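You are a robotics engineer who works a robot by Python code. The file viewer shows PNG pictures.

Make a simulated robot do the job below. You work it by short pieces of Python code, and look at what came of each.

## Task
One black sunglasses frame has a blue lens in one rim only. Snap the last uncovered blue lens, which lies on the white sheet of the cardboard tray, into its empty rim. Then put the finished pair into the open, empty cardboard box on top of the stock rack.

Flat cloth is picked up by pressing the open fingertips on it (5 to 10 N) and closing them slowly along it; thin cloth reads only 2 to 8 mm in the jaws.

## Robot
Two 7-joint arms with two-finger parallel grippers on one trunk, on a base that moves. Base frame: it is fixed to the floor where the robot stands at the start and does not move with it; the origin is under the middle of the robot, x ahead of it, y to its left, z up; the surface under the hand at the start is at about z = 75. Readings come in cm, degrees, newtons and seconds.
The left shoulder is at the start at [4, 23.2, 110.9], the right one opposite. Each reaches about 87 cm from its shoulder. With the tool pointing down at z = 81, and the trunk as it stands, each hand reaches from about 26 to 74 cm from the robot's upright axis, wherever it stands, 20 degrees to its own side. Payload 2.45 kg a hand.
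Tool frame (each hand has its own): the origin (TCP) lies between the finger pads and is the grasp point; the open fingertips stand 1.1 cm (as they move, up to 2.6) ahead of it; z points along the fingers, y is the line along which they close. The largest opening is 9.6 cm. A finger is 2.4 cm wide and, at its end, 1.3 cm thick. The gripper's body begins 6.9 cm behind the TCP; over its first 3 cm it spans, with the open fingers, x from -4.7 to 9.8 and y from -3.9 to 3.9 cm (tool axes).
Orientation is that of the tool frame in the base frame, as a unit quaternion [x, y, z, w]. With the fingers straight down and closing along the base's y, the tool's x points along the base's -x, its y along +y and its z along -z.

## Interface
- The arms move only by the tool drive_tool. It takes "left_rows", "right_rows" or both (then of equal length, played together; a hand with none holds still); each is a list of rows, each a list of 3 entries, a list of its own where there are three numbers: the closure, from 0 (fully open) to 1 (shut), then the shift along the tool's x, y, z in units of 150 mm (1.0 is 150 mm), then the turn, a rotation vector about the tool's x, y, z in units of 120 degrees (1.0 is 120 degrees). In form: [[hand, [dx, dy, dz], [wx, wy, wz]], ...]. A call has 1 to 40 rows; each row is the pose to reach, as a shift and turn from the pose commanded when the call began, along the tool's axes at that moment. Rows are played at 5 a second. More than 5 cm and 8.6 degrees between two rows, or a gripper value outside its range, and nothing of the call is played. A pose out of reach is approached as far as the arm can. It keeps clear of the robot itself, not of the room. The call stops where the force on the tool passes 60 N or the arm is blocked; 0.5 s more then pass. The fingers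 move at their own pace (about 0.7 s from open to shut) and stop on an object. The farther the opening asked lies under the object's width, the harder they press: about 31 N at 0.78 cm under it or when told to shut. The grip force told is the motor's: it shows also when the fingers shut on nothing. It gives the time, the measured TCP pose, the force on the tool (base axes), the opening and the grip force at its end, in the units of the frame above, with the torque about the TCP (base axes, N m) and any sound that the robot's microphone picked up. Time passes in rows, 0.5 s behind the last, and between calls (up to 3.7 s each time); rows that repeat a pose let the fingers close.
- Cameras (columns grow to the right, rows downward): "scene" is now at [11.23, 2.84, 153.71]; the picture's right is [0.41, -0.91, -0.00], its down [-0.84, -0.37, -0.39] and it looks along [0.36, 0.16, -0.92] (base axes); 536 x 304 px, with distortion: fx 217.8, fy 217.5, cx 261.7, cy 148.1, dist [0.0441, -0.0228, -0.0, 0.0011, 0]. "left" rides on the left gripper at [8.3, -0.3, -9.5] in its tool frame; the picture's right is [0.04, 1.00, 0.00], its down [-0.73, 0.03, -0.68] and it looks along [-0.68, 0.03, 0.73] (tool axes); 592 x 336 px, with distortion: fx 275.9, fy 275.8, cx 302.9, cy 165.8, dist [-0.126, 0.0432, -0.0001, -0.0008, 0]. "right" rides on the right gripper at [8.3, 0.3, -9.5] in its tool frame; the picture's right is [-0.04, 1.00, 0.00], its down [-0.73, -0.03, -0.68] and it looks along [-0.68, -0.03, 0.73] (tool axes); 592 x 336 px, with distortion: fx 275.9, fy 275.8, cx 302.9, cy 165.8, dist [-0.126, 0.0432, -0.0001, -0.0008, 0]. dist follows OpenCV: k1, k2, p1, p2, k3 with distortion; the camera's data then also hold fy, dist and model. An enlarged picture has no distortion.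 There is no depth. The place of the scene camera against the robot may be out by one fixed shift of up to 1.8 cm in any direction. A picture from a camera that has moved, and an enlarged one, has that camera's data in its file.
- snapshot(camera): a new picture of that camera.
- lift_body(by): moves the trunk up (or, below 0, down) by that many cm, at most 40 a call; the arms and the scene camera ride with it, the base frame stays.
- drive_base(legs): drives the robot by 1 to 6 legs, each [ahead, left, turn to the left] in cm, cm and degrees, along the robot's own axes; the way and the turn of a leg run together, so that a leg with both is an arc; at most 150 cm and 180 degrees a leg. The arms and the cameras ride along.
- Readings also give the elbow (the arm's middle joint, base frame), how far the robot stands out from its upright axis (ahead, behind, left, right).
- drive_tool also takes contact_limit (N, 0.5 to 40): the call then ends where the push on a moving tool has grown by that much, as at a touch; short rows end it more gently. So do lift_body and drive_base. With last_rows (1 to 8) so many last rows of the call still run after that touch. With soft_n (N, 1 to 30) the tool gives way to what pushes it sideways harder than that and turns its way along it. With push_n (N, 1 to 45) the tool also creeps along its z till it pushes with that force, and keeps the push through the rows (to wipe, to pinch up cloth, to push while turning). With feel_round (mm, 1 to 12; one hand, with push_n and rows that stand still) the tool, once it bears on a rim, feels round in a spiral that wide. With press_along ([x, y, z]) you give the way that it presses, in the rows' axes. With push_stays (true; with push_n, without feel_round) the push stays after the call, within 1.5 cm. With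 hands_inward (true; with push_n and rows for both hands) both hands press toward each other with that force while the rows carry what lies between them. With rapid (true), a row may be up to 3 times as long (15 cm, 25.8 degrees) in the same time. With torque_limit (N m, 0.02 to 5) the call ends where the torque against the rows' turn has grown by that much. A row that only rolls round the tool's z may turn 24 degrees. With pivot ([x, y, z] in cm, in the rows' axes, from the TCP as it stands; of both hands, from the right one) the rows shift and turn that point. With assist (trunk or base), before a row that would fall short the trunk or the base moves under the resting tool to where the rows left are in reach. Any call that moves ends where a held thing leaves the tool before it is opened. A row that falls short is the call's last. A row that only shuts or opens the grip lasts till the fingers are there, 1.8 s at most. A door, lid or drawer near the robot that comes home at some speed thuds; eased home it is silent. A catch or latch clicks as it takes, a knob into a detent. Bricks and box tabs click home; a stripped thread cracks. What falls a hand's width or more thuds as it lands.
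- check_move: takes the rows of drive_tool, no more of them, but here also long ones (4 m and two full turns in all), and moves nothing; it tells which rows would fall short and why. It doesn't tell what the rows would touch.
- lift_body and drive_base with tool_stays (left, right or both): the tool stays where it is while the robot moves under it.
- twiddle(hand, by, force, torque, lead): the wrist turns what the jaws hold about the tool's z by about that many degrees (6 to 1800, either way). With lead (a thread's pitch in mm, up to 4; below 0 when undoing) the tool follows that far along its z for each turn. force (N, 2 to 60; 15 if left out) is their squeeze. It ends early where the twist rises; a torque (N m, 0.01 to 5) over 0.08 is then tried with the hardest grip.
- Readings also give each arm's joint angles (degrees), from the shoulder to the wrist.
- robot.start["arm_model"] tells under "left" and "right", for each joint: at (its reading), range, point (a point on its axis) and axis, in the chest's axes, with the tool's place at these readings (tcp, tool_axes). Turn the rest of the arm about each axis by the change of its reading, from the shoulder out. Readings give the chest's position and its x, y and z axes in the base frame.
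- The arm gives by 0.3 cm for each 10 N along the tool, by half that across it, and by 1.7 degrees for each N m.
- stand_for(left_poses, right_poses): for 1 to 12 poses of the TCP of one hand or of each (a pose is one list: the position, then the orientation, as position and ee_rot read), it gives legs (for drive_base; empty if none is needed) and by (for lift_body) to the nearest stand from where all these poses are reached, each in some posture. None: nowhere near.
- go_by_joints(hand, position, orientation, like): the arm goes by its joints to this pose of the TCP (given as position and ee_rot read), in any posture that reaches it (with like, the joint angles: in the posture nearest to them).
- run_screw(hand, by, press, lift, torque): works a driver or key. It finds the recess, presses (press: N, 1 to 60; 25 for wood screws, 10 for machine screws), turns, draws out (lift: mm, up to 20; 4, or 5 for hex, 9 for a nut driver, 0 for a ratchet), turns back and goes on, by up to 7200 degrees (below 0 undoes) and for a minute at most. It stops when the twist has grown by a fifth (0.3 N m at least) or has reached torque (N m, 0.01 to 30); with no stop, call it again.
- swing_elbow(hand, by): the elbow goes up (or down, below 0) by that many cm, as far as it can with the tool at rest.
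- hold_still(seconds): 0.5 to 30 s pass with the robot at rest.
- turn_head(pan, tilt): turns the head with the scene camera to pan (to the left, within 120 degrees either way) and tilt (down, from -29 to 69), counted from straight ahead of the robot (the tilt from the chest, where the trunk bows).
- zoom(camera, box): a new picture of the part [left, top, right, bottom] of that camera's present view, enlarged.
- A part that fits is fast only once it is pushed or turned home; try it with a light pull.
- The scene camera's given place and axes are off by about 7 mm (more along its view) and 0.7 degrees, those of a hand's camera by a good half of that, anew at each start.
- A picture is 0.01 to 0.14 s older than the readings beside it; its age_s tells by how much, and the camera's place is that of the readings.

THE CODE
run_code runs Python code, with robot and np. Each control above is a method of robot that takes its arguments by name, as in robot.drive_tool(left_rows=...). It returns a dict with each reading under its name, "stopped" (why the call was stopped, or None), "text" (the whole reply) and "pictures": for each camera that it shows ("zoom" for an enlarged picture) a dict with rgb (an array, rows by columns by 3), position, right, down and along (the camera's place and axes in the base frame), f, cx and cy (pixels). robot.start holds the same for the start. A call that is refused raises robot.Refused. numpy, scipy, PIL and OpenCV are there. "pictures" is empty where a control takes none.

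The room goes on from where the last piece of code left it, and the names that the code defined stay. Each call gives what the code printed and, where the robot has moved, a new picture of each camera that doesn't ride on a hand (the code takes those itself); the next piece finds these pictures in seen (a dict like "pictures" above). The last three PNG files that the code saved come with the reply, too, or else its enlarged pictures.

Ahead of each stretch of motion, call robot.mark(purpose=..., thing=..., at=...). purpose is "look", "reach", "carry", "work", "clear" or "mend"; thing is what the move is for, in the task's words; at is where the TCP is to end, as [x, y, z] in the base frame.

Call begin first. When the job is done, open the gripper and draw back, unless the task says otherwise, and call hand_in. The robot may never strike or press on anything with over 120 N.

Request:
begin()

```text
The code runs in /workdir/runs/start0.
t: 0.0
left_position: [51.23, 40.33, 102.0]
left_ee_rot: [0.001, 1.0, 0.0, -0.001]
left_wrist_force: [0.1, 0.8, 1.1]
left_torque: [-0.02, 0.0, 0.02]
left_finger_gap: 9.61
left_grasp_force: 0.0
left_joint angles: [91.3, -19.1, 63.0, 89.6, -85.1, -115.4, -68.4]
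left_elbow: [37.14, 14.55, 109.6]
right_position: [47.1, -10.6, 99.25]
right_ee_rot: [0.0, 1.0, 0.0, -0.001]
right_wrist_force: [-0.1, 0.4, 1.0]
right_torque: [-0.01, 0.02, 0.03]
right_finger_gap: 9.62
right_grasp_force: 0.1
right_joint angles: [85.7, 28.4, -61.3, 104.5, -93.1, 115.2, -106.8]
right_elbow: [35.32, -37.14, 107.02]
trunk travel left (down, up): [-27.7, 29.0]
robot x, y, heading: [0.13, 0.29, -0.0]
stands out: [56.2, 27.6, 47.1, 44.6]
chest position: [2.57, 0.08, 110.95]
chest axes: [[0.9948, 0.0, -0.1014], [0.0, 1.0, -0.0001], [0.1014, 0.0001, 0.9948]]
head pan, tilt: [24.0, 66.5]
at 0 s; pictures: scene
```

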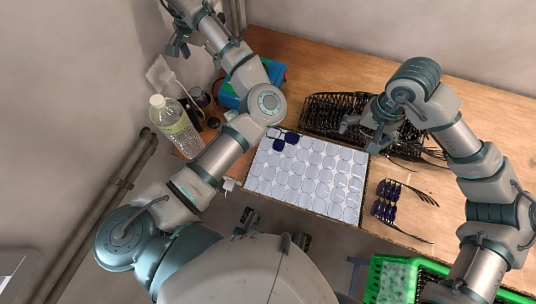

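```python
from PIL import Image
import json
print(robot.start.keys())
def save(p,name,s=1):
    im=Image.fromarray(np.asarray(p['rgb']).astype(np.uint8))
    if s!=1: im=im.resize((int(im.width*s),int(im.height*s)),Image.LANCZOS)
    im.save(name)
r=robot.zoom(camera='scene',box=[230,105,390,235]); z1=r['pictures']['zoom']; print({k:v for k,v in z1.items() if k!='rgb'}, z1['rgb'].shape); save(z1,'z1.png')
L=robot.snapshot(camera='left')['pictures']['left']; save(L,'L.png',2)
R=robot.snapshot(camera='right')['pictures']['right']; save(R,'R.png',2)
print({k:v for k,v in R.items() if k!='rgb'})
print(robot.start['arm_model'])
```

```text
dict_keys(['stopped', 'text', 't', 'left_position', 'left_ee_rot', 'left_wrist_force', 'left_torque', 'left_finger_gap', 'left_grasp_force', 'left_joint angles', 'left_elbow', 'right_position', 'right_ee_rot', 'right_wrist_force', 'right_torque', 'right_finger_gap', 'right_grasp_force', 'right_joint angles', 'right_elbow', 'trunk travel left (down, up)', 'robot x, y, heading', 'stands out', 'chest position', 'chest axes', 'head pan, tilt', 'pictures', 'arm_model'])
{'position': array([ 11.23,   2.84, 153.71]), 'right': array([ 0.4073, -0.9133, -0.002 ]), 'down': array([-0.8395, -0.3736, -0.3946]), 'along': array([ 0.3597,  0.1624, -0.9188]), 'f': 515.1, 'cx': 155.8, 'cy': 101.8, 'age_s': 0.026} (306, 536, 3)
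{'position': array([ 38.87, -10.22, 108.92]), 'right': array([ 4.020e-02,  9.992e-01, -2.000e-04]), 'down': array([ 0.7337, -0.0294,  0.6789]), 'along': array([ 0.6783, -0.0275, -0.7343]), 'f': 275.9, 'cx': 302.9, 'cy': 165.8, 'fy': 275.8, 'dist': array([-1.26e-01,  4.32e-02, -1.00e-04, -8.00e-04,  0.00e+00]), 'model': 'radial', 'age_s': 0.029}
{'left': {'at': [91.3, -19.09, 63.04, 89.58, -85.12, -115.4, -68.39], 'range': [[-66.0, 170.0], [-23.0, 147.0], [-147.0, 147.0], [2.0, 144.0], [-164.0, 164.0], [-115.0, 115.0], [-172.0, 172.0]], 'point': [[1.43, 16.13, 0.09], [1.43, 23.23, 0.09], [11.16, 19.86, 0.36], [34.7, 14.57, 2.39], [40.46, 22.07, 7.14], [46.62, 40.16, 17.08], [47.2, 40.16, 11.61]], 'axis': [[0.0, -1.0, -0.0001], [-0.0277, -0.0001, 0.9996], [-0.9446, 0.327, -0.0262], [-0.1729, -0.4285, 0.8869], [-0.2857, -0.8399, -0.4615], [0.9245, -0.3684, 0.0981], [-0.1055, 0.0002, 0.9944]], 'slides': [False, False, False, False, False, False, False], 'tcp': [48.8, 40.16, -3.47], 'tool_axes': [[-0.9944, 0.0001, -0.1055], [0.0001, 1.0, -0.0001], [0.1055, -0.0002, -0.9944]]}, 'right': {'at': [85.72, 28.39, -61.35, 104.49, -93.08, 115.16, -106.81], 'range': [[-66.0, 170.0], [-23.0, 147.0], [-147.0, 147.0], [2.0, 144.0], [-164.0, 164.0], [-115.0, 115.0], [-172.0, 172.0]], 'point': [[1.43, -16.15, 0.08], [1.43, -23.25, 0.08], [10.47, -28.14, -0.55], [32.92, -37.22, -0.65], [38.03, -29.25, 4.08], [42.68, -10.58, 13.78], [43.26, -10.58, 8.31]], 'axis': [[0.0, -1.0, -0.0001], [-0.0696, 0.0001, -0.9976], [0.8776, -0.4754, -0.0612], [-0.1664, -0.4219, 0.8912], [0.2156, 0.8664, 0.4504], [-0.9519, 0.2894, -0.101], [0.1055, 0.0, -0.9944]], 'slides': [False, False, False, False, False, False, False], 'tcp': [44.86, -10.58, -6.77], 'tool_axes': [[-0.9944, 0.0001, -0.1055], [0.0001, 1.0,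 0.0], [0.1055, 0.0, -0.9944]]}}
at 0 s; pictures: z1.png, L.png, R.png
```

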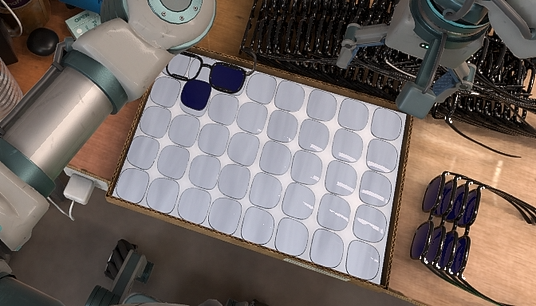

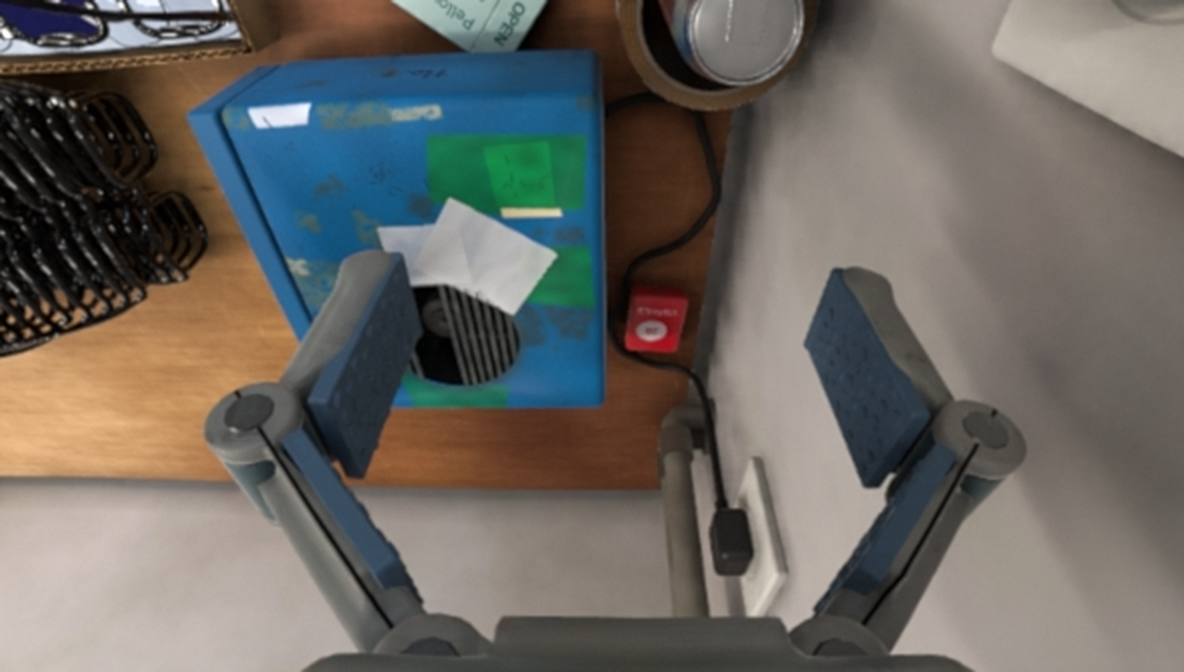

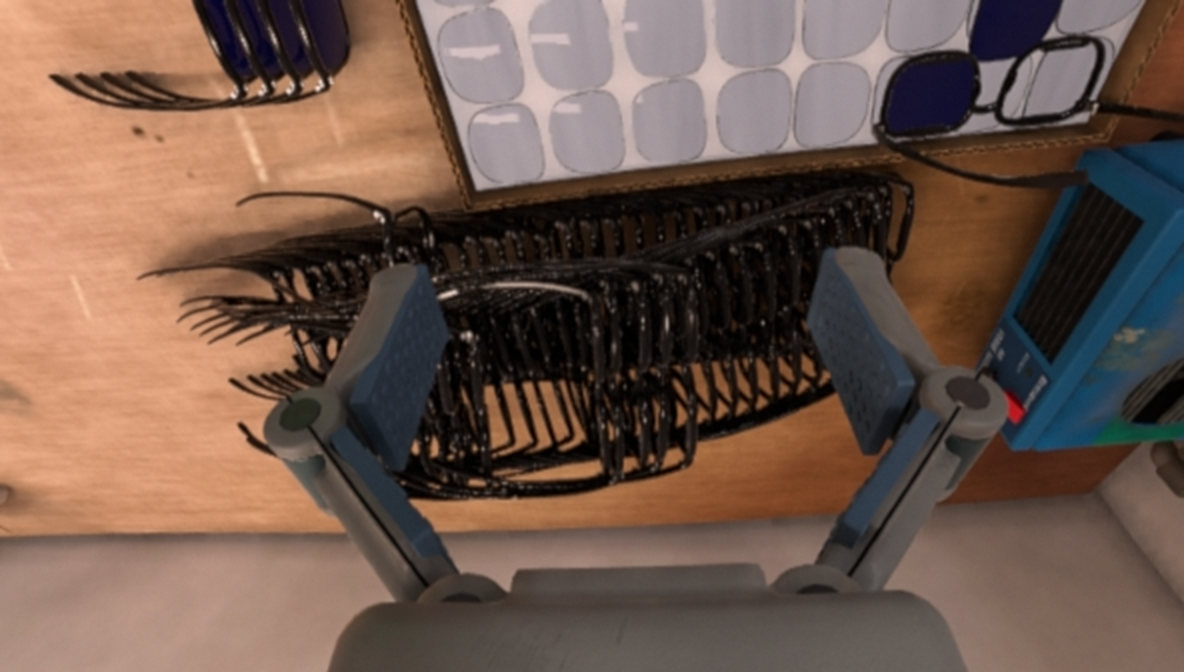

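```python
def zoom(cam,box,name,s=2):
    r=robot.zoom(camera=cam,box=box); z=r['pictures']['zoom']; save(z,name,s); return z
zs=zoom('scene',[252,115,322,160],'zs.png')
zr=zoom('right',[420,0,592,105],'zr.png')
zl=zoom('left',[0,0,150,85],'zl.png')
for z in (zs,zr,zl): print({k:v for k,v in z.items() if k!='rgb'}, z['rgb'].shape)
```

```text
{'position': array([ 11.23,   2.84, 153.71]), 'right': array([ 0.4073, -0.9133, -0.002 ]), 'down': array([-0.8395, -0.3736, -0.3946]), 'along': array([ 0.3597,  0.1624, -0.9188]), 'f': 1483.5, 'cx': 96.7, 'cy': 225.2, 'age_s': 0.026} (306, 536, 3)
{'position': array([ 38.87, -10.22, 108.92]), 'right': array([ 4.020e-02,  9.992e-01, -2.000e-04]), 'down': array([ 0.7337, -0.0294,  0.6789]), 'along': array([ 0.6783, -0.0275, -0.7343]), 'f': 772.7, 'cx': -320.1, 'cy': 509.9, 'age_s': 0.029} (335, 592, 3)
{'position': array([ 43.01,  39.91, 111.51]), 'right': array([-0.0408,  0.9992, -0.0016]), 'down': array([0.7348, 0.0311, 0.6776]), 'along': array([ 0.6771,  0.0264, -0.7354]), 'f': 948.5, 'cx': 1142.1, 'cy': 625.4, 'age_s': 0.043} (335, 592, 3)
at 0 s; pictures: zs.png, zr.png, zl.png
```

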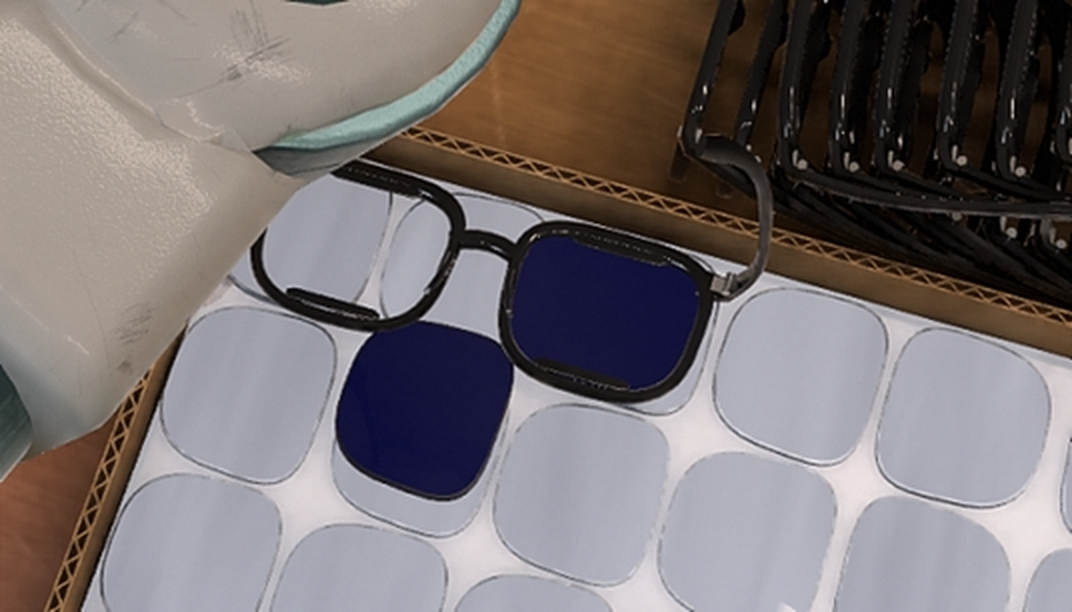

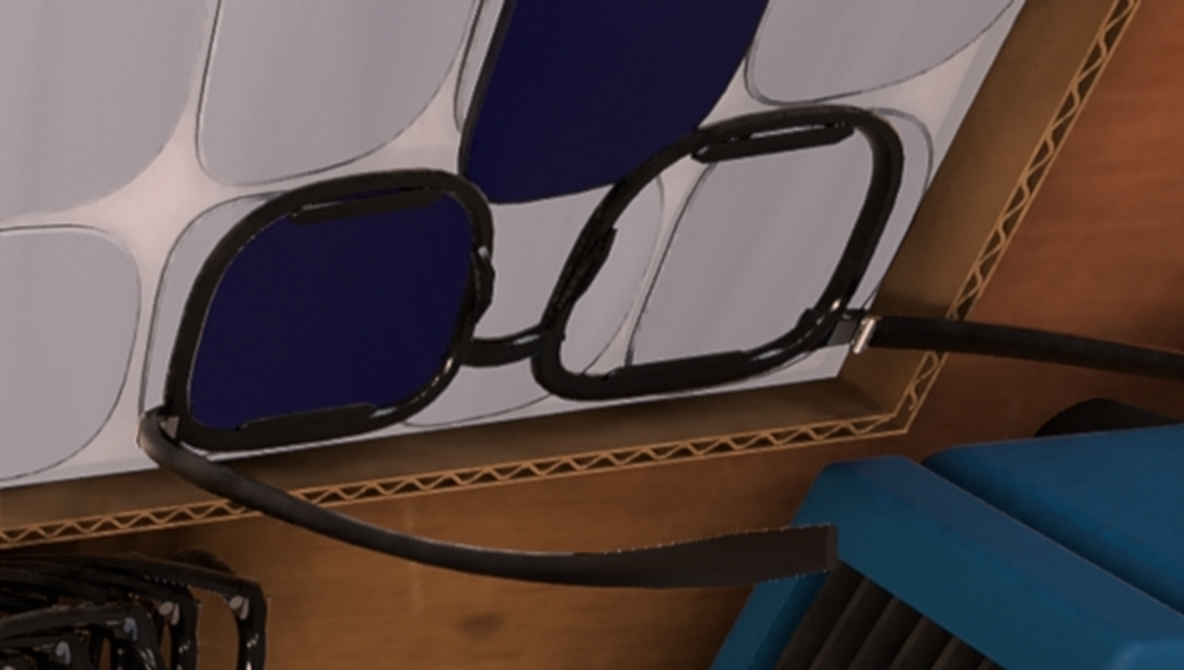

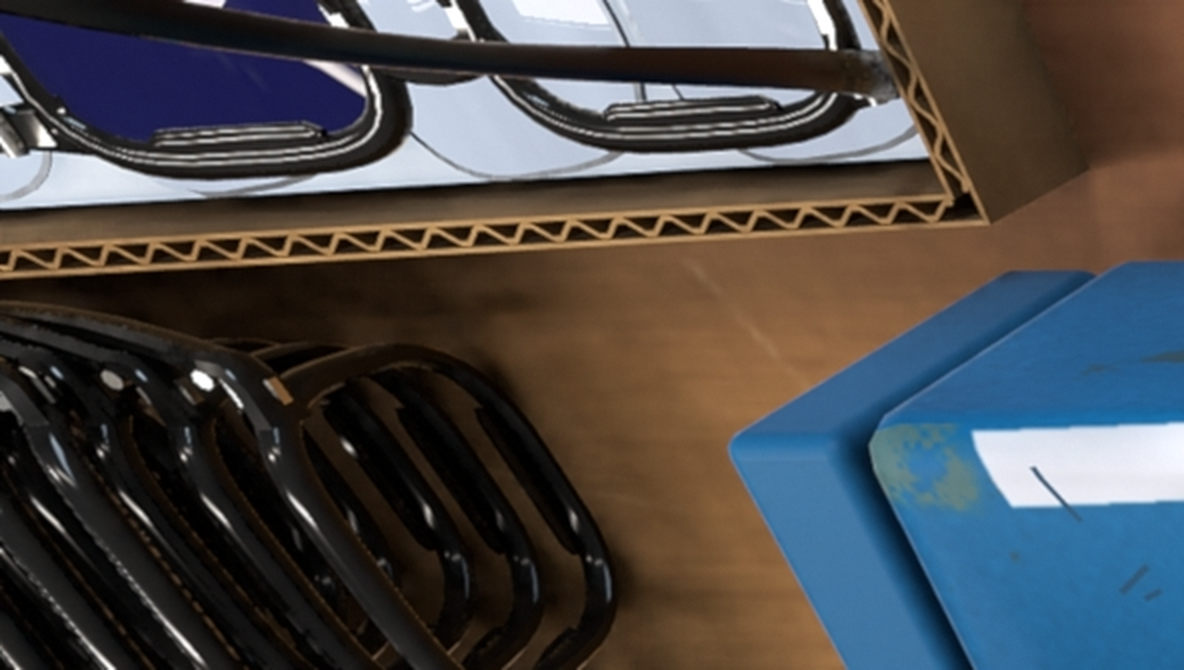

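```python
import cv2
from scipy.spatial.transform import Rotation as Rot
def ray(p,u,v):
    if 'dist' in p and p['dist'] is not None:
        K=np.array([[p['f'],0,p['cx']],[0,p.get('fy',p['f']),p['cy']],[0,0,1.]])
        x,y=cv2.undistortPoints(np.array([[[u,v]]],float),K,np.array(p['dist'],float))[0,0]
    else: x,y=(u-p['cx'])/p['f'],(v-p['cy'])/p['f']
    d=np.array(p['right'])*x+np.array(p['down'])*y+np.array(p['along'])
    return np.array(p['position'],float),d/np.linalg.norm(d)
def onz(p,u,v,z):
    o,d=ray(p,u,v); return o+d*(z-o[2])/d[2]
def tri(*obs):
    A=np.zeros((3,3));b=np.zeros(3);rs=[]
    for p,u,v in obs:
        o,d=ray(p,u,v);M=np.eye(3)-np.outer(d,d);A+=M;b+=M@o;rs.append((o,M))
    X=np.linalg.solve(A,b); return X,[float(np.linalg.norm(M@(X-o))) for o,M in rs]
def proj(p,X):
    X=np.atleast_2d(X)-np.array(p['position'])
    c=np.stack([X@np.array(p['right']),X@np.array(p['down']),X@np.array(p['along'])],1)
    x,y=c[:,0]/c[:,2],c[:,1]/c[:,2]
    if 'dist' in p and p['dist'] is not None:
        k1,k2,p1,p2,k3=p['dist'];r2=x*x+y*y;s=1+k1*r2+k2*r2**2+k3*r2**3
        x,y=x*s+2*p1*x*y+p2*(r2+2*x*x),y*s+p1*(r2+2*y*y)+2*p2*x*y
    return np.stack([p['cx']+p['f']*x,p['cy']+p.get('fy',p['f'])*y],1)
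def h(u): return (u+0.5)/2-0.5
np.set_printoptions(precision=2,suppress=True)
print('hinge R',tri((zs,h(727),h(286)),(zr,h(160),h(424))))
print('bridge',tri((zs,h(487),h(240)),(zr,h(505),h(350))))
print('lip bottom empty, nose end',tri((zs,h(378),h(318)),(zr,h(695),h(155))))
print('lip bottom empty, outer end',tri((zs,h(288),h(291)),(zr,h(850),h(131))))
print('lip bottom full, nose end',tri((zs,h(537),h(365)),(zr,h(438),h(195))))
print('lip bottom full, outer end',tri((zs,h(628),h(385)),(zr,h(293),h(217))))
print('lip top full outer',tri((zs,h(665),h(265)),(zr,h(240),h(428)),(zl,h(155),h(135))))
print('lip top full nose',tri((zs,h(575),h(240)),(zr,h(372),h(408)),(zl,h(320),h(128))))
print('temple R tip',tri((zs,h(700),h(148)),(zr,h(833),h(548))))
print('tray corner',tri((zr,h(908),h(432)),(zl,h(988),h(222))))
print('sheet corner',tri((zr,h(838),h(378)),(zl,h(940),h(158))))
def ortho(p,x0,x1,y0,y1,z,s=60):
    # picture up = +x, left=+y
    xs=np.arange(x1,x0,-1/s); ys=np.arange(y1,y0,-1/s)
    Y,X=np.meshgrid(ys,xs)
    uv=proj(p,np.stack([X.ravel(),Y.ravel(),np.full(X.size,z)],1)).astype(np.float32)
    im=cv2.remap(np.asarray(p['rgb']).astype(np.uint8),uv[:,0].reshape(X.shape),uv[:,1].reshape(X.shape),cv2.INTER_CUBIC)
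    return im
def grid(im,x0,x1,y0,y1,s=60,step=1):
    im=im.copy()
    for x in np.arange(np.ceil(x0),x1,step):
        r=int(round((x1-x)*s)); cv2.line(im,(0,r),(12,r),(255,0,0),1); cv2.putText(im,'%g'%x,(14,r+4),0,0.4,(255,0,0),1)
        for y in np.arange(np.ceil(y0),y1,step):
            c=int(round((y1-y)*s)); cv2.circle(im,(c,r),1,(255,0,0),-1)
    for y in np.arange(np.ceil(y0),y1,step):
        c=int(round((y1-y)*s)); cv2.putText(im,'%g'%y,(c-8,12),0,0.4,(255,0,0),1)
    return im
```

```text
hinge R (array([50.96,  4.44, 79.64]), [0.12815760844859364, 0.12815760844857546])
bridge (array([50.27, 11.23, 78.37]), [0.16346870880820638, 0.16346870880819098])
lip bottom empty, nose end (array([46.98, 13.21, 78.06]), [0.2633906322967349, 0.2633906322967307])
lip bottom empty, outer end (array([46.77, 15.89, 77.91]), [0.23452040228692264, 0.23452040228691734])
lip bottom full, nose end (array([47.25,  8.54, 78.59]), [0.321307481085509, 0.3213074810854954])
lip bottom full, outer end (array([47.5 ,  5.97, 78.87]), [0.25273012201007167, 0.25273012201007233])
lip top full outer (array([51.73,  6.65, 77.95]), [0.3615174815670062, 0.3299759362242526, 0.19505611214913912])
lip top full nose (array([51.51,  9.25, 77.84]), [0.31709804502797756, 0.2826035634804846, 0.15445078122330055])
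temple R tip (array([47.28,  5.97, 92.5 ]), [0.1588964853515765, 0.15889648535158102])
tray corner (array([52.21, 19.8 , 78.63]), [0.05714267087823771, 0.057142670878239134])
sheet corner (array([51.56, 18.78, 77.56]), [0.016769552622714512, 0.016769552622722752])
at 0 s; pictures: none, as the robot has not moved
```

```python
S0=robot.start['pictures']['scene']
robot.mark(purpose='look',thing='stock rack',at=robot.start['right_position'])
r=robot.turn_head(pan=-95,tilt=20); print(r['text'])
S1=r['pictures'].get('scene') or robot.snapshot(camera='scene')['pictures']['scene']; save(S1,'S1.png',2)
```

```text
t: 2.4
left_position: [51.2, 40.3, 101.99]
left_ee_rot: [0.001, 1.0, 0.0, -0.001]
left_wrist_force: [0.4, 0.7, 0.0]
left_torque: [0.01, 0.03, 0.03]
left_finger_gap: 9.61
left_grasp_force: 0.0
left_joint angles: [91.3, -19.1, 63.0, 89.6, -85.2, -115.4, -68.4]
left_elbow: [37.58, 14.44, 109.68]
right_position: [47.11, -10.62, 99.25]
right_ee_rot: [0.0, 1.0, 0.0, -0.001]
right_wrist_force: [-0.8, 0.3, -0.1]
right_torque: [-0.02, -0.04, 0.01]
right_finger_gap: 9.62
right_grasp_force: 0.0
right_joint angles: [85.7, 28.4, -61.3, 104.4, -93.0, 115.2, -106.9]
right_elbow: [35.32, -37.14, 107.02]
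trunk travel left (down, up): [-27.7, 29.0]
robot x, y, heading: [0.13, 0.29, -0.0]
stands out: [56.2, 27.6, 47.1, 44.7]
chest position: [2.57, 0.07, 110.95]
chest axes: [[0.9948, 0.0, -0.1014], [0.0, 1.0, 0.0], [0.1014, 0.0, 0.9948]]
head pan, tilt: [-95.1, 20.1]
at 2 s; pictures: scene, S1.png
```

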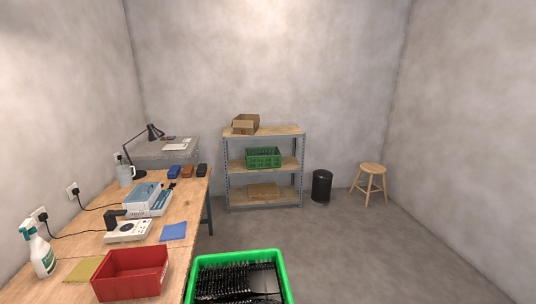

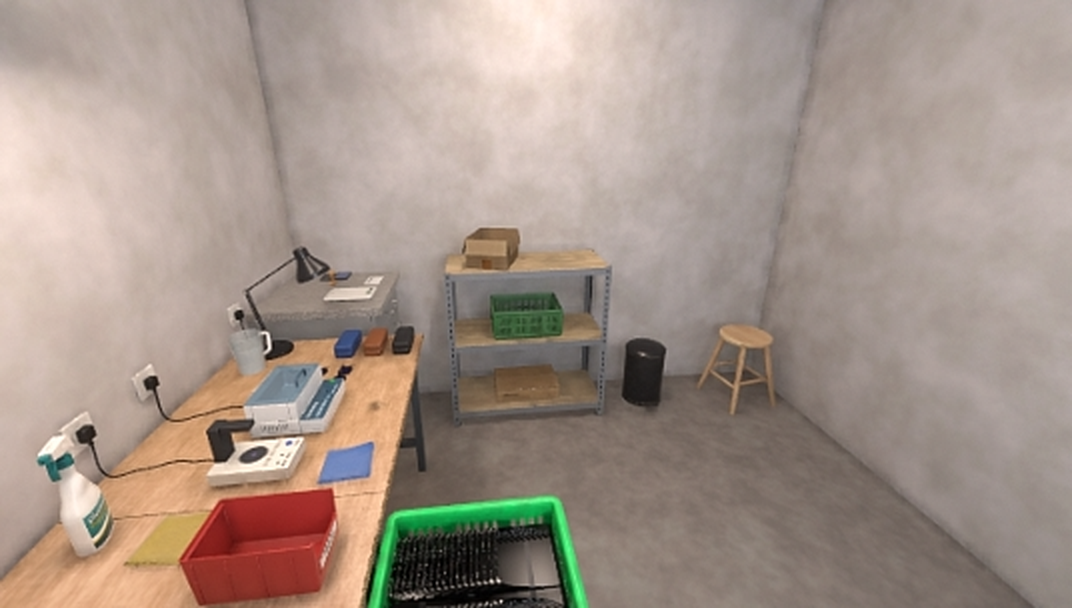

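```python
print({k:v for k,v in S1.items() if k!='rgb'})
zrack=zoom('scene',[200,100,340,220],'zrack.png')
zbox=zoom('scene',[215,105,285,145],'zbox.png')
for n,(u,v) in dict(fl=(458,424),fr=(602,415),bin=(642,403),stool=(733,413),wallcorner=(757,375),wall=(1040,600),benchleg=(422,470)).items():
    print(n,onz(S1,h(u),h(v),0))
for n,(u,v) in dict(bench_corner=(423,335),bench2=(365,600)).items(): print(n,onz(S1,h(u),h(v),75))
for z in (60,70,80):
    print(z,onz(S1,h(560),h(497),z),onz(S1,h(390),h(512),z),onz(S0,372,256,z),onz(S0,440,262,z))
save(S0,'S0.png',2)
```

```text
{'position': array([  3.9 , -11.72, 161.76]), 'right': array([-1.  ,  0.09,  0.01]), 'down': array([ 0.03,  0.34, -0.94]), 'along': array([-0.08, -0.94, -0.34]), 'f': 217.8, 'cx': 261.7, 'cy': 148.1, 'fy': 217.5, 'dist': array([ 0.04, -0.02, -0.  ,  0.  ,  0.  ]), 'model': 'radial', 'age_s': 0.021}
fl [  23.02 -234.19    0.  ]
fr [ -65.38 -236.12    0.  ]
bin [ -94.55 -246.98    0.  ]
stool [-147.24 -232.44    0.  ]
wallcorner [-189.41 -275.78    0.  ]
wall [-198.79 -109.      0.  ]
benchleg [  39.38 -197.31    0.  ]
bench_corner [  33.97 -200.03   75.  ]
bench2 [ 29.41 -76.05  75.  ]
60 [ -16.49 -113.58   60.  ] [  33.13 -112.33   60.  ] [ 24.11 -37.1   60.  ] [ 32.56 -60.52  60.  ]
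70 [ -14.49 -103.57   70.  ] [  30.26 -102.45   70.  ] [ 22.73 -32.84  70.  ] [ 30.29 -53.75  70.  ]
80 [-12.48 -93.56  80.  ] [ 27.38 -92.56  80.  ] [ 21.36 -28.58  80.  ] [ 28.01 -46.99  80.  ]
at 2 s; pictures: zrack.png, zbox.png, S0.png
```

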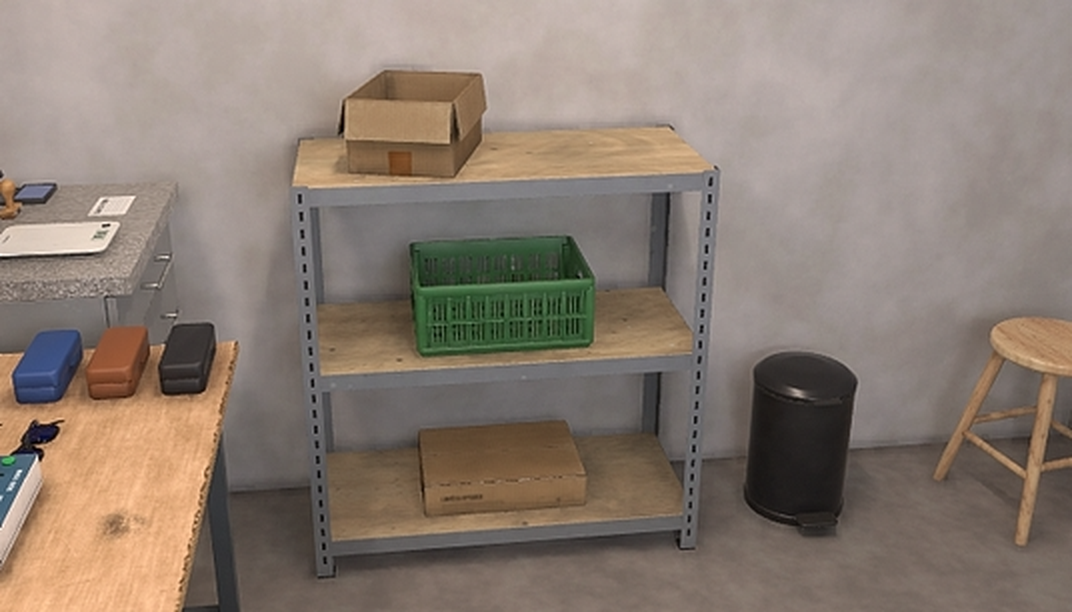

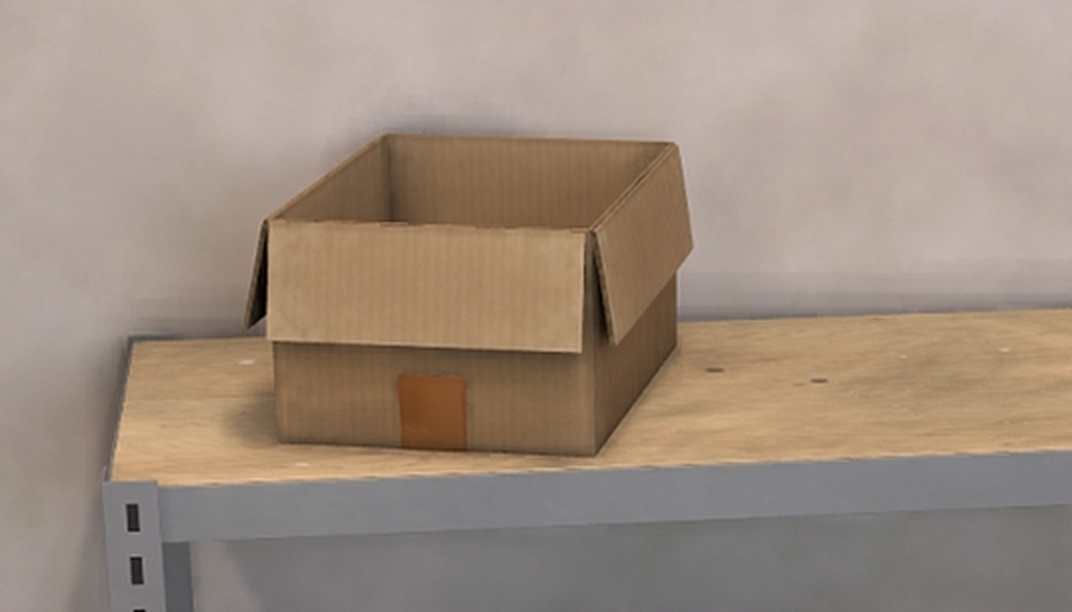

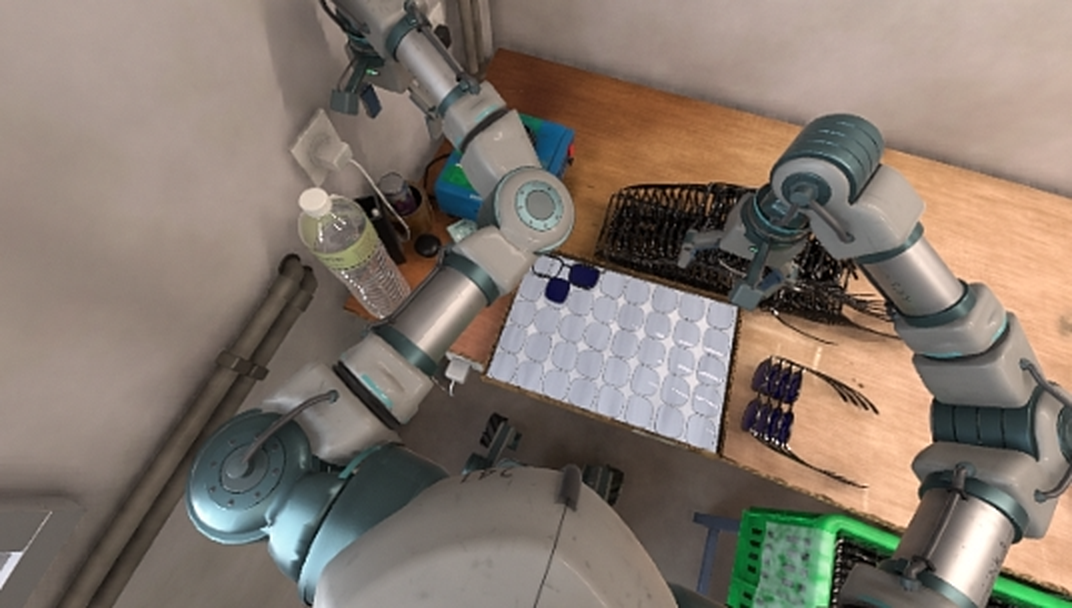

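```python
B=(39,54,2,20)
a=grid(ortho(zs,*B,77.9),*B); Image.fromarray(a).save('o1.png')
b=grid(ortho(zr,*B,77.9),*B); Image.fromarray(b).save('o2.png')
g=(255*(np.asarray(zr['rgb'])/255.)**0.5).astype(np.uint8); Image.fromarray(g[30:220,240:480]).resize((1200,950),Image.LANCZOS).save('o3.png')
```

```text
at 2 s; pictures: o1.png, o2.png, o3.png
```

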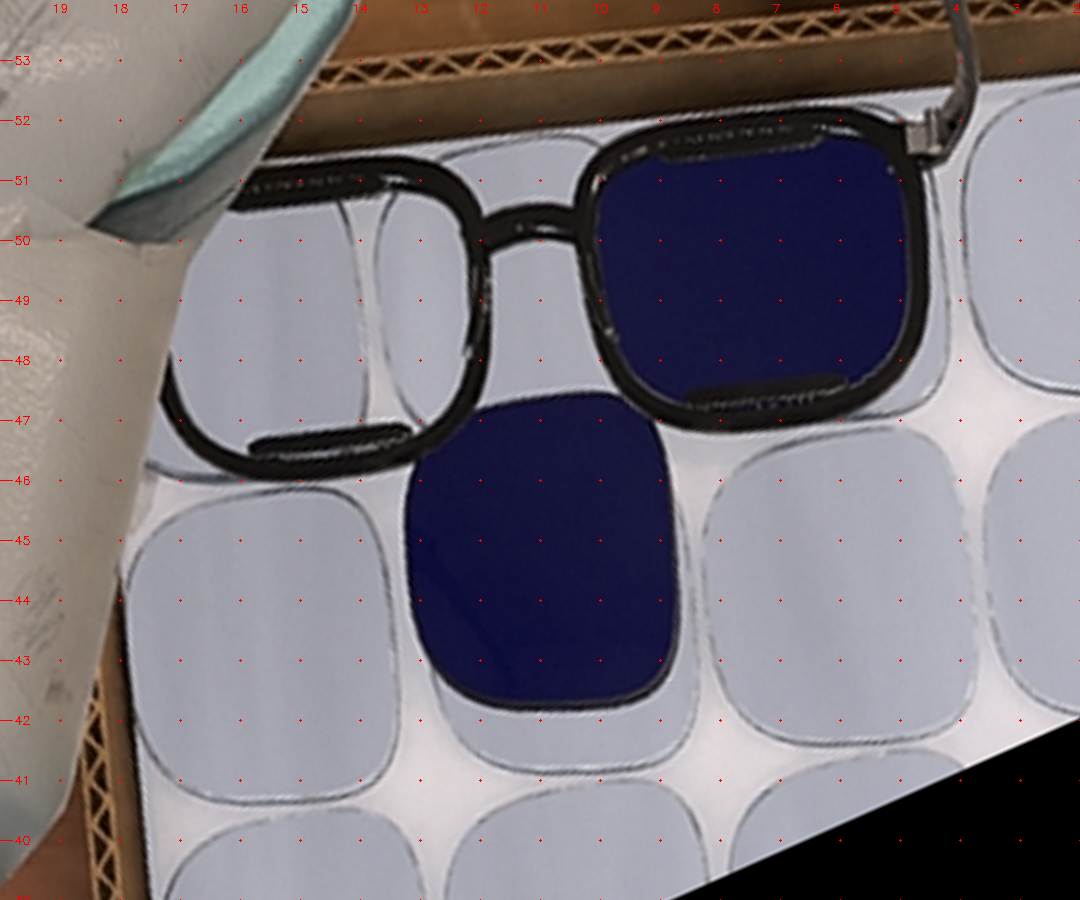

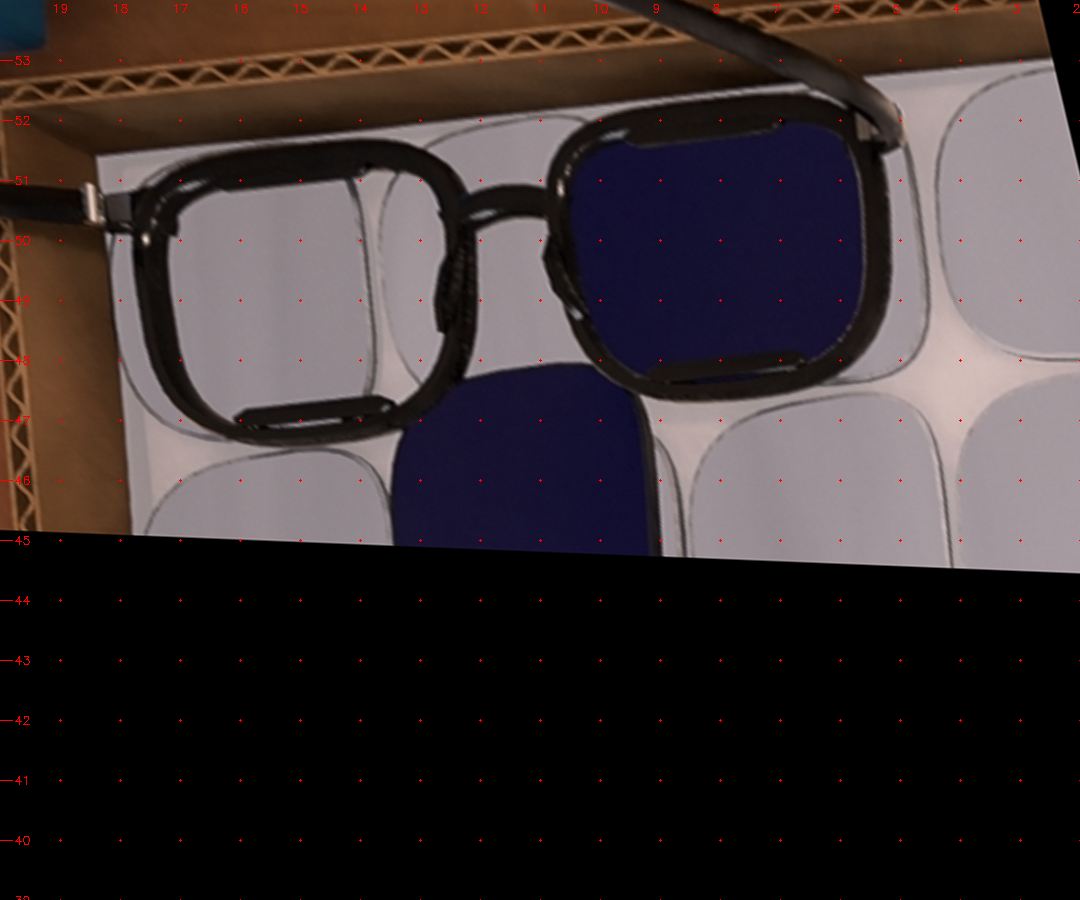

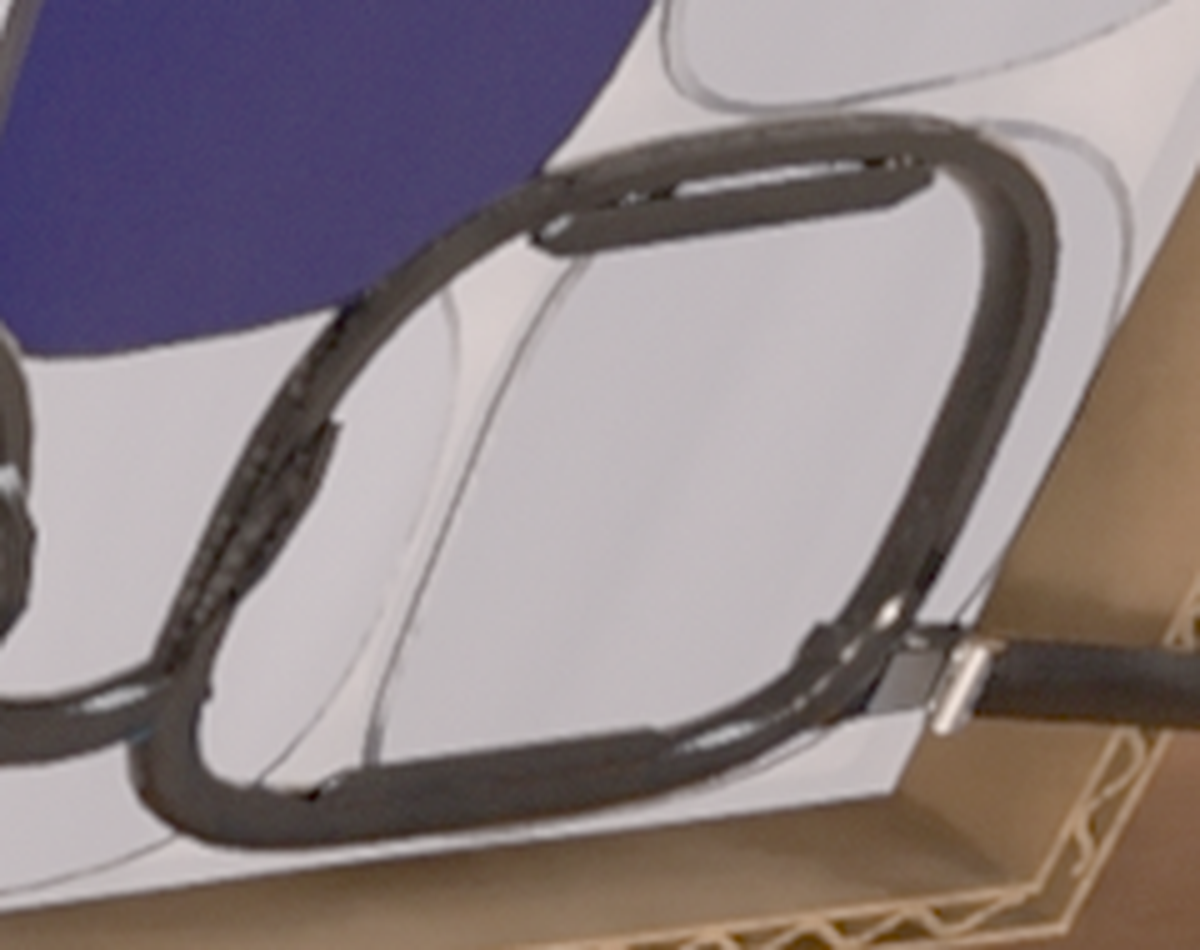

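```python
robot.mark(purpose='look',thing='blue lens and sunglasses frame',at=robot.start['right_position'])
r=robot.turn_head(pan=5,tilt=58)
S2=robot.snapshot(camera='scene')['pictures']['scene']
print({k:v for k,v in S2.items() if k!='rgb'})
def zoom_at(cam,base,X,w,name,s=2):
    u,v=proj(base,np.array(X,float))[0]; hh=w*0.567
    H,W=base['rgb'].shape[:2]
    u=min(max(u,w/2),W-w/2); v=min(max(v,hh/2),H-hh/2)
    return zoom(cam,[float(u-w/2),float(v-hh/2),float(u+w/2),float(v+hh/2)],name,s)
g1=zoom_at('scene',S2,[47,-10.6,107],150,'g1.png')
g2=zoom_at('scene',S2,[51,40.3,108],150,'g2.png')
zs2=zoom_at('scene',S2,[48,11,80],80,'zs2.png')
```

```text
{'position': array([ 13.15,   0.74, 154.82]), 'right': array([ 0.09, -1.  , -0.  ]), 'down': array([-0.85, -0.07, -0.52]), 'along': array([ 0.52,  0.05, -0.85]), 'f': 217.8, 'cx': 261.7, 'cy': 148.1, 'fy': 217.5, 'dist': array([ 0.04, -0.02, -0.  ,  0.  ,  0.  ]), 'model': 'radial', 'age_s': 0.018}
at 5 s; pictures: scene, g1.png, g2.png, zs2.png
```

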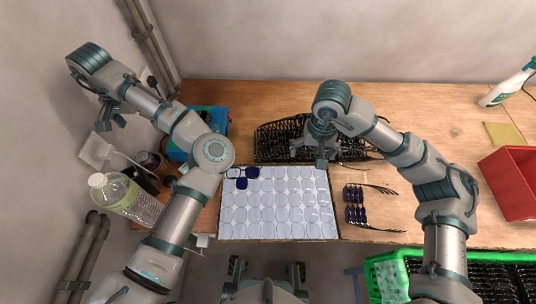

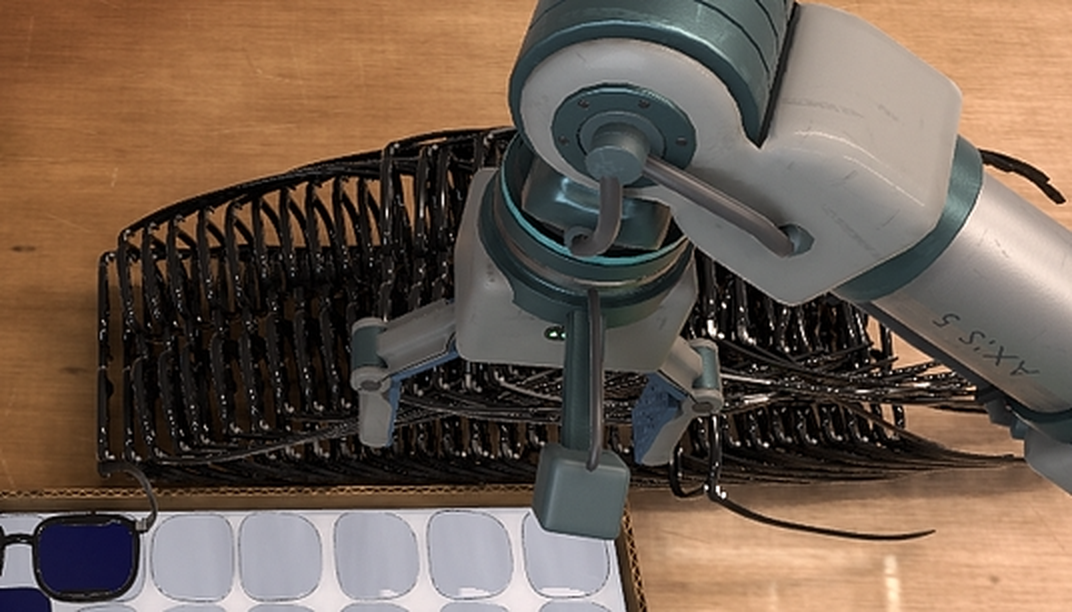

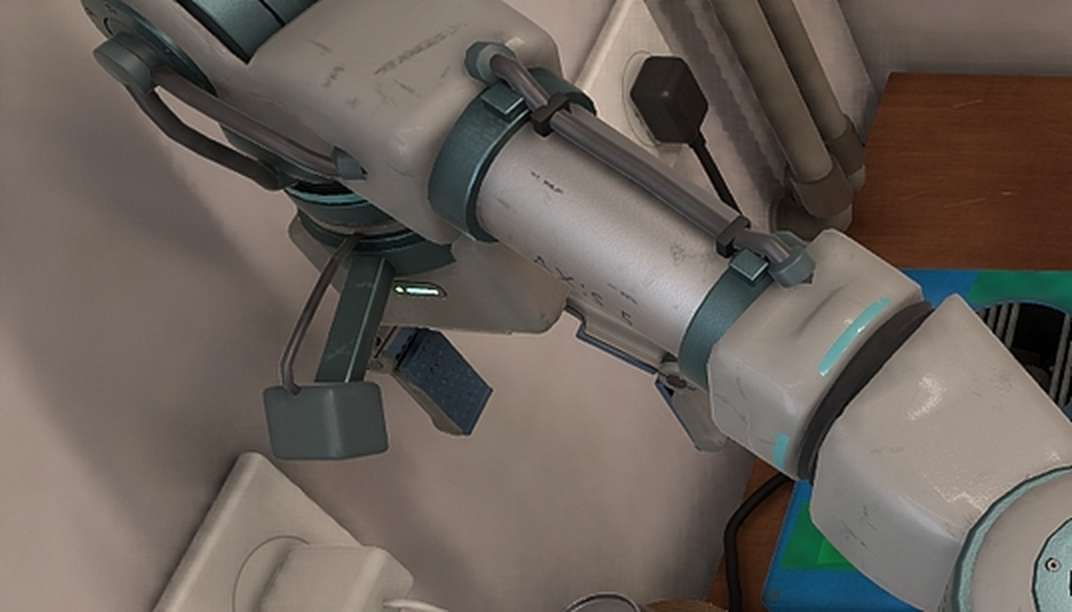

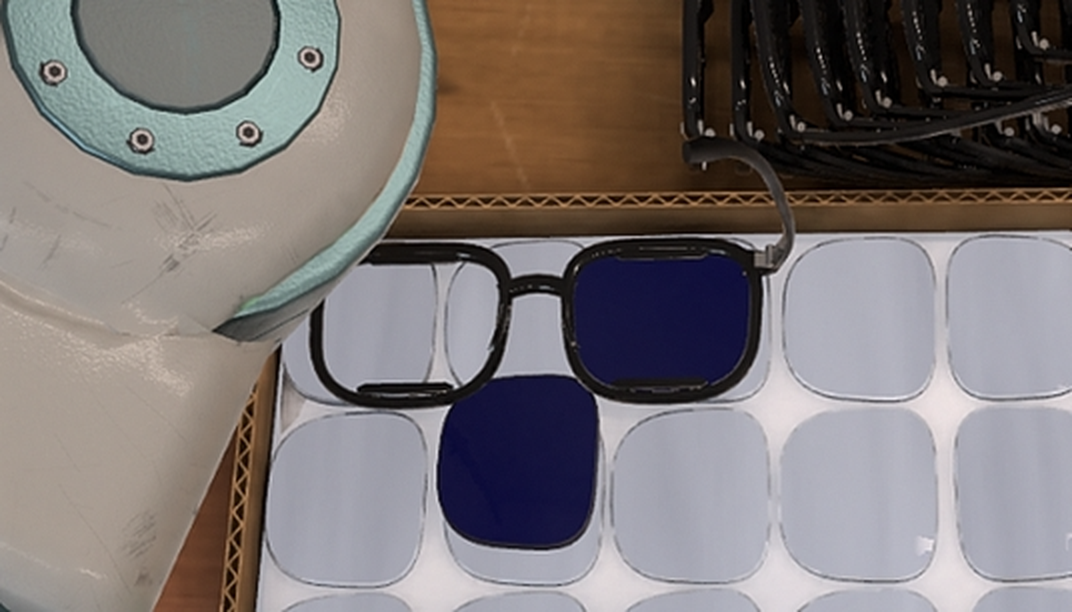

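```python
st=r
def pose(r,hand): return np.array(r[hand+'_position'],float),Rot.from_quat(r[hand+'_ee_rot'])
def intool(p,P,Rm):
    q=dict(p); M=Rm.as_matrix().T
    q['position']=M@(np.array(p['position'])-P)
    for k in('right','down','along'): q[k]=M@np.array(p[k])
    return q
PR,RR=pose(st,'right');PL,RL=pose(st,'left')
g1t=intool(g1,PR,RR); g2t=intool(g2,PL,RL); Rt=intool(R,*pose(robot.start,'right')); Lt=intool(L,*pose(robot.start,'left'))
print('LED',tri((g1t,h(565),h(333)),(g2t,h(415),h(290))))
print('body corner -y',tri((g1t,h(650),h(372)),(g2t,h(545),h(333)),(Rt,h(375),h(603))))
print('cam lower corner +y',tri((g1t,h(545),h(533)),(g2t,h(275),h(457))))
print('knuckle +y',tri((g1t,h(372),h(383)),(Rt,h(962),h(392))))
print('knuckle -y',tri((g1t,h(703),h(406)),(Rt,h(298),h(414)),(g2t,h(675),h(382))))
print('tip +y inner near',tri((g1t,h(385),h(446)),(Rt,h(830),h(250))))
print('tip -y inner near',tri((g1t,h(645),h(465)),(Rt,h(420),h(265))))
for u,v in [(830,250),(808,322),(420,265),(449,335),(912,380),(872,452),(352,405),(398,470),(870,252)]:
    o,d=ray(Rt,h(u),h(v)); print((u,v),[o+d*(x-o[0])/d[0] for x in (1.2,-1.2)])
# temple curve
def curve(p1,pts1,p2,pts2):
    pts2=np.array(pts2,float); t=np.linspace(0,len(pts2)-1,300)
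    q=np.stack([np.interp(t,range(len(pts2)),pts2[:,i]) for i in(0,1)],1)
    out=[]
    for u,v in pts1:
        best=min((tri((p1,h(u),h(v)),(p2,h(a),h(b))) for a,b in q),key=lambda x:x[1][0]); out.append(best[0])
    return np.array(out)
zs_=dict(zs2)
print(tri((zs2,h(765),h(259)),(zr,h(160),h(424))),tri((zs2,h(688),h(153)),(zr,h(833),h(548))))
pts=[(150,430),(200,472),(280,510),(370,542),(480,563),(600,570),(700,565),(833,548)]
for u,v in pts:
    o,d=ray(zr,h(u),h(v)); print([o+d*(y-o[1])/d[1] for y in (4.3,5,6)])
zr2=zoom('right',[480,20,592,84],'zr2.png')
zl2=zoom('left',[0,0,130,74],'zl2.png')
```

```text
LED (array([  3.76,   0.12, -11.15]), [0.1593532380522068, 0.15935323805220677])
body corner -y (array([ 2.83, -2.82, -7.89]), [0.8352908942969267, 0.24280507718713676, 0.6930675635257934])
cam lower corner +y (array([ 11.44,   1.16, -11.46]), [0.07372565527574916, 0.07372565527574777])
knuckle +y (array([ 1.7 ,  5.79, -4.18]), [0.043556789358225066, 0.04355678935822369])
knuckle -y (array([ 1.72, -5.78, -4.22]), [0.9169727477379633, 0.7870344989282392, 0.3221689286649174])
tip +y inner near (array([ 1.97,  4.76, -0.27]), [0.23373053174385375, 0.23373053174385208])
tip -y inner near (array([-1.97, -6.98,  5.81]), [0.7652183477873196, 0.7652183477873159])
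(830, 250) [array([1.2 , 5.11, 0.43]), array([-1.2 ,  6.71,  3.87])]
(808, 322) [array([ 1.2 ,  3.95, -1.94]), array([-1.2 ,  5.16,  0.69])]
(420, 265) [array([ 1.2 , -4.11,  0.35]), array([-1.2 , -5.64,  3.76])]
(449, 335) [array([ 1.2 , -2.93, -2.  ]), array([-1.2 , -4.05,  0.6 ])]
(912, 380) [array([ 1.2 ,  5.38, -3.5 ]), array([-1.2 ,  7.09, -1.4 ])]
(872, 452) [array([ 1.2 ,  4.17, -4.93]), array([-1.2 ,  5.46, -3.32])]
(352, 405) [array([ 1.2 , -4.3 , -3.72]), array([-1.2 , -5.89, -1.69])]
(398, 470) [array([ 1.2 , -3.11, -5.03]), array([-1.2 , -4.3 , -3.46])]
(870, 252) [array([1.2 , 6.  , 0.33]), array([-1.2 ,  7.91,  3.72])]
(array([51.09,  4.82, 78.74]), [0.35350411422756345, 0.35350411422756006]) (array([47.2 ,  6.2 , 92.16]), [0.3800096808308492, 0.3800096808308673])
[array([51.17,  4.3 , 79.73]), array([51.76,  5.  , 78.32]), array([52.61,  6.  , 76.31])]
[array([51.01,  4.3 , 81.99]), array([51.6 ,  5.  , 80.69]), array([52.44,  6.  , 78.84])]
[array([50.45,  4.3 , 84.79]), array([51.01,  5.  , 83.63]), array([51.8 ,  6.  , 81.97])]
[array([49.8,  4.3, 87.3]), array([50.32,  5.  , 86.26]), array([51.08,  6.  , 84.77])]
[array([48.97,  4.3 , 89.66]), array([49.45,  5.  , 88.73]), array([50.15,  6.  , 87.41])]
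[array([48.09,  4.3 , 91.62]), array([48.53,  5.  , 90.79]), array([49.17,  6.  , 89.6 ])]
[array([47.39,  4.3 , 92.91]), array([47.8 ,  5.  , 92.14]), array([48.38,  6.  , 91.03])]
[array([46.53,  4.3 , 94.27]), array([46.9 ,  5.  , 93.56]), array([47.42,  6.  , 92.56])]
at 5 s; pictures: zr2.png, zl2.png
```

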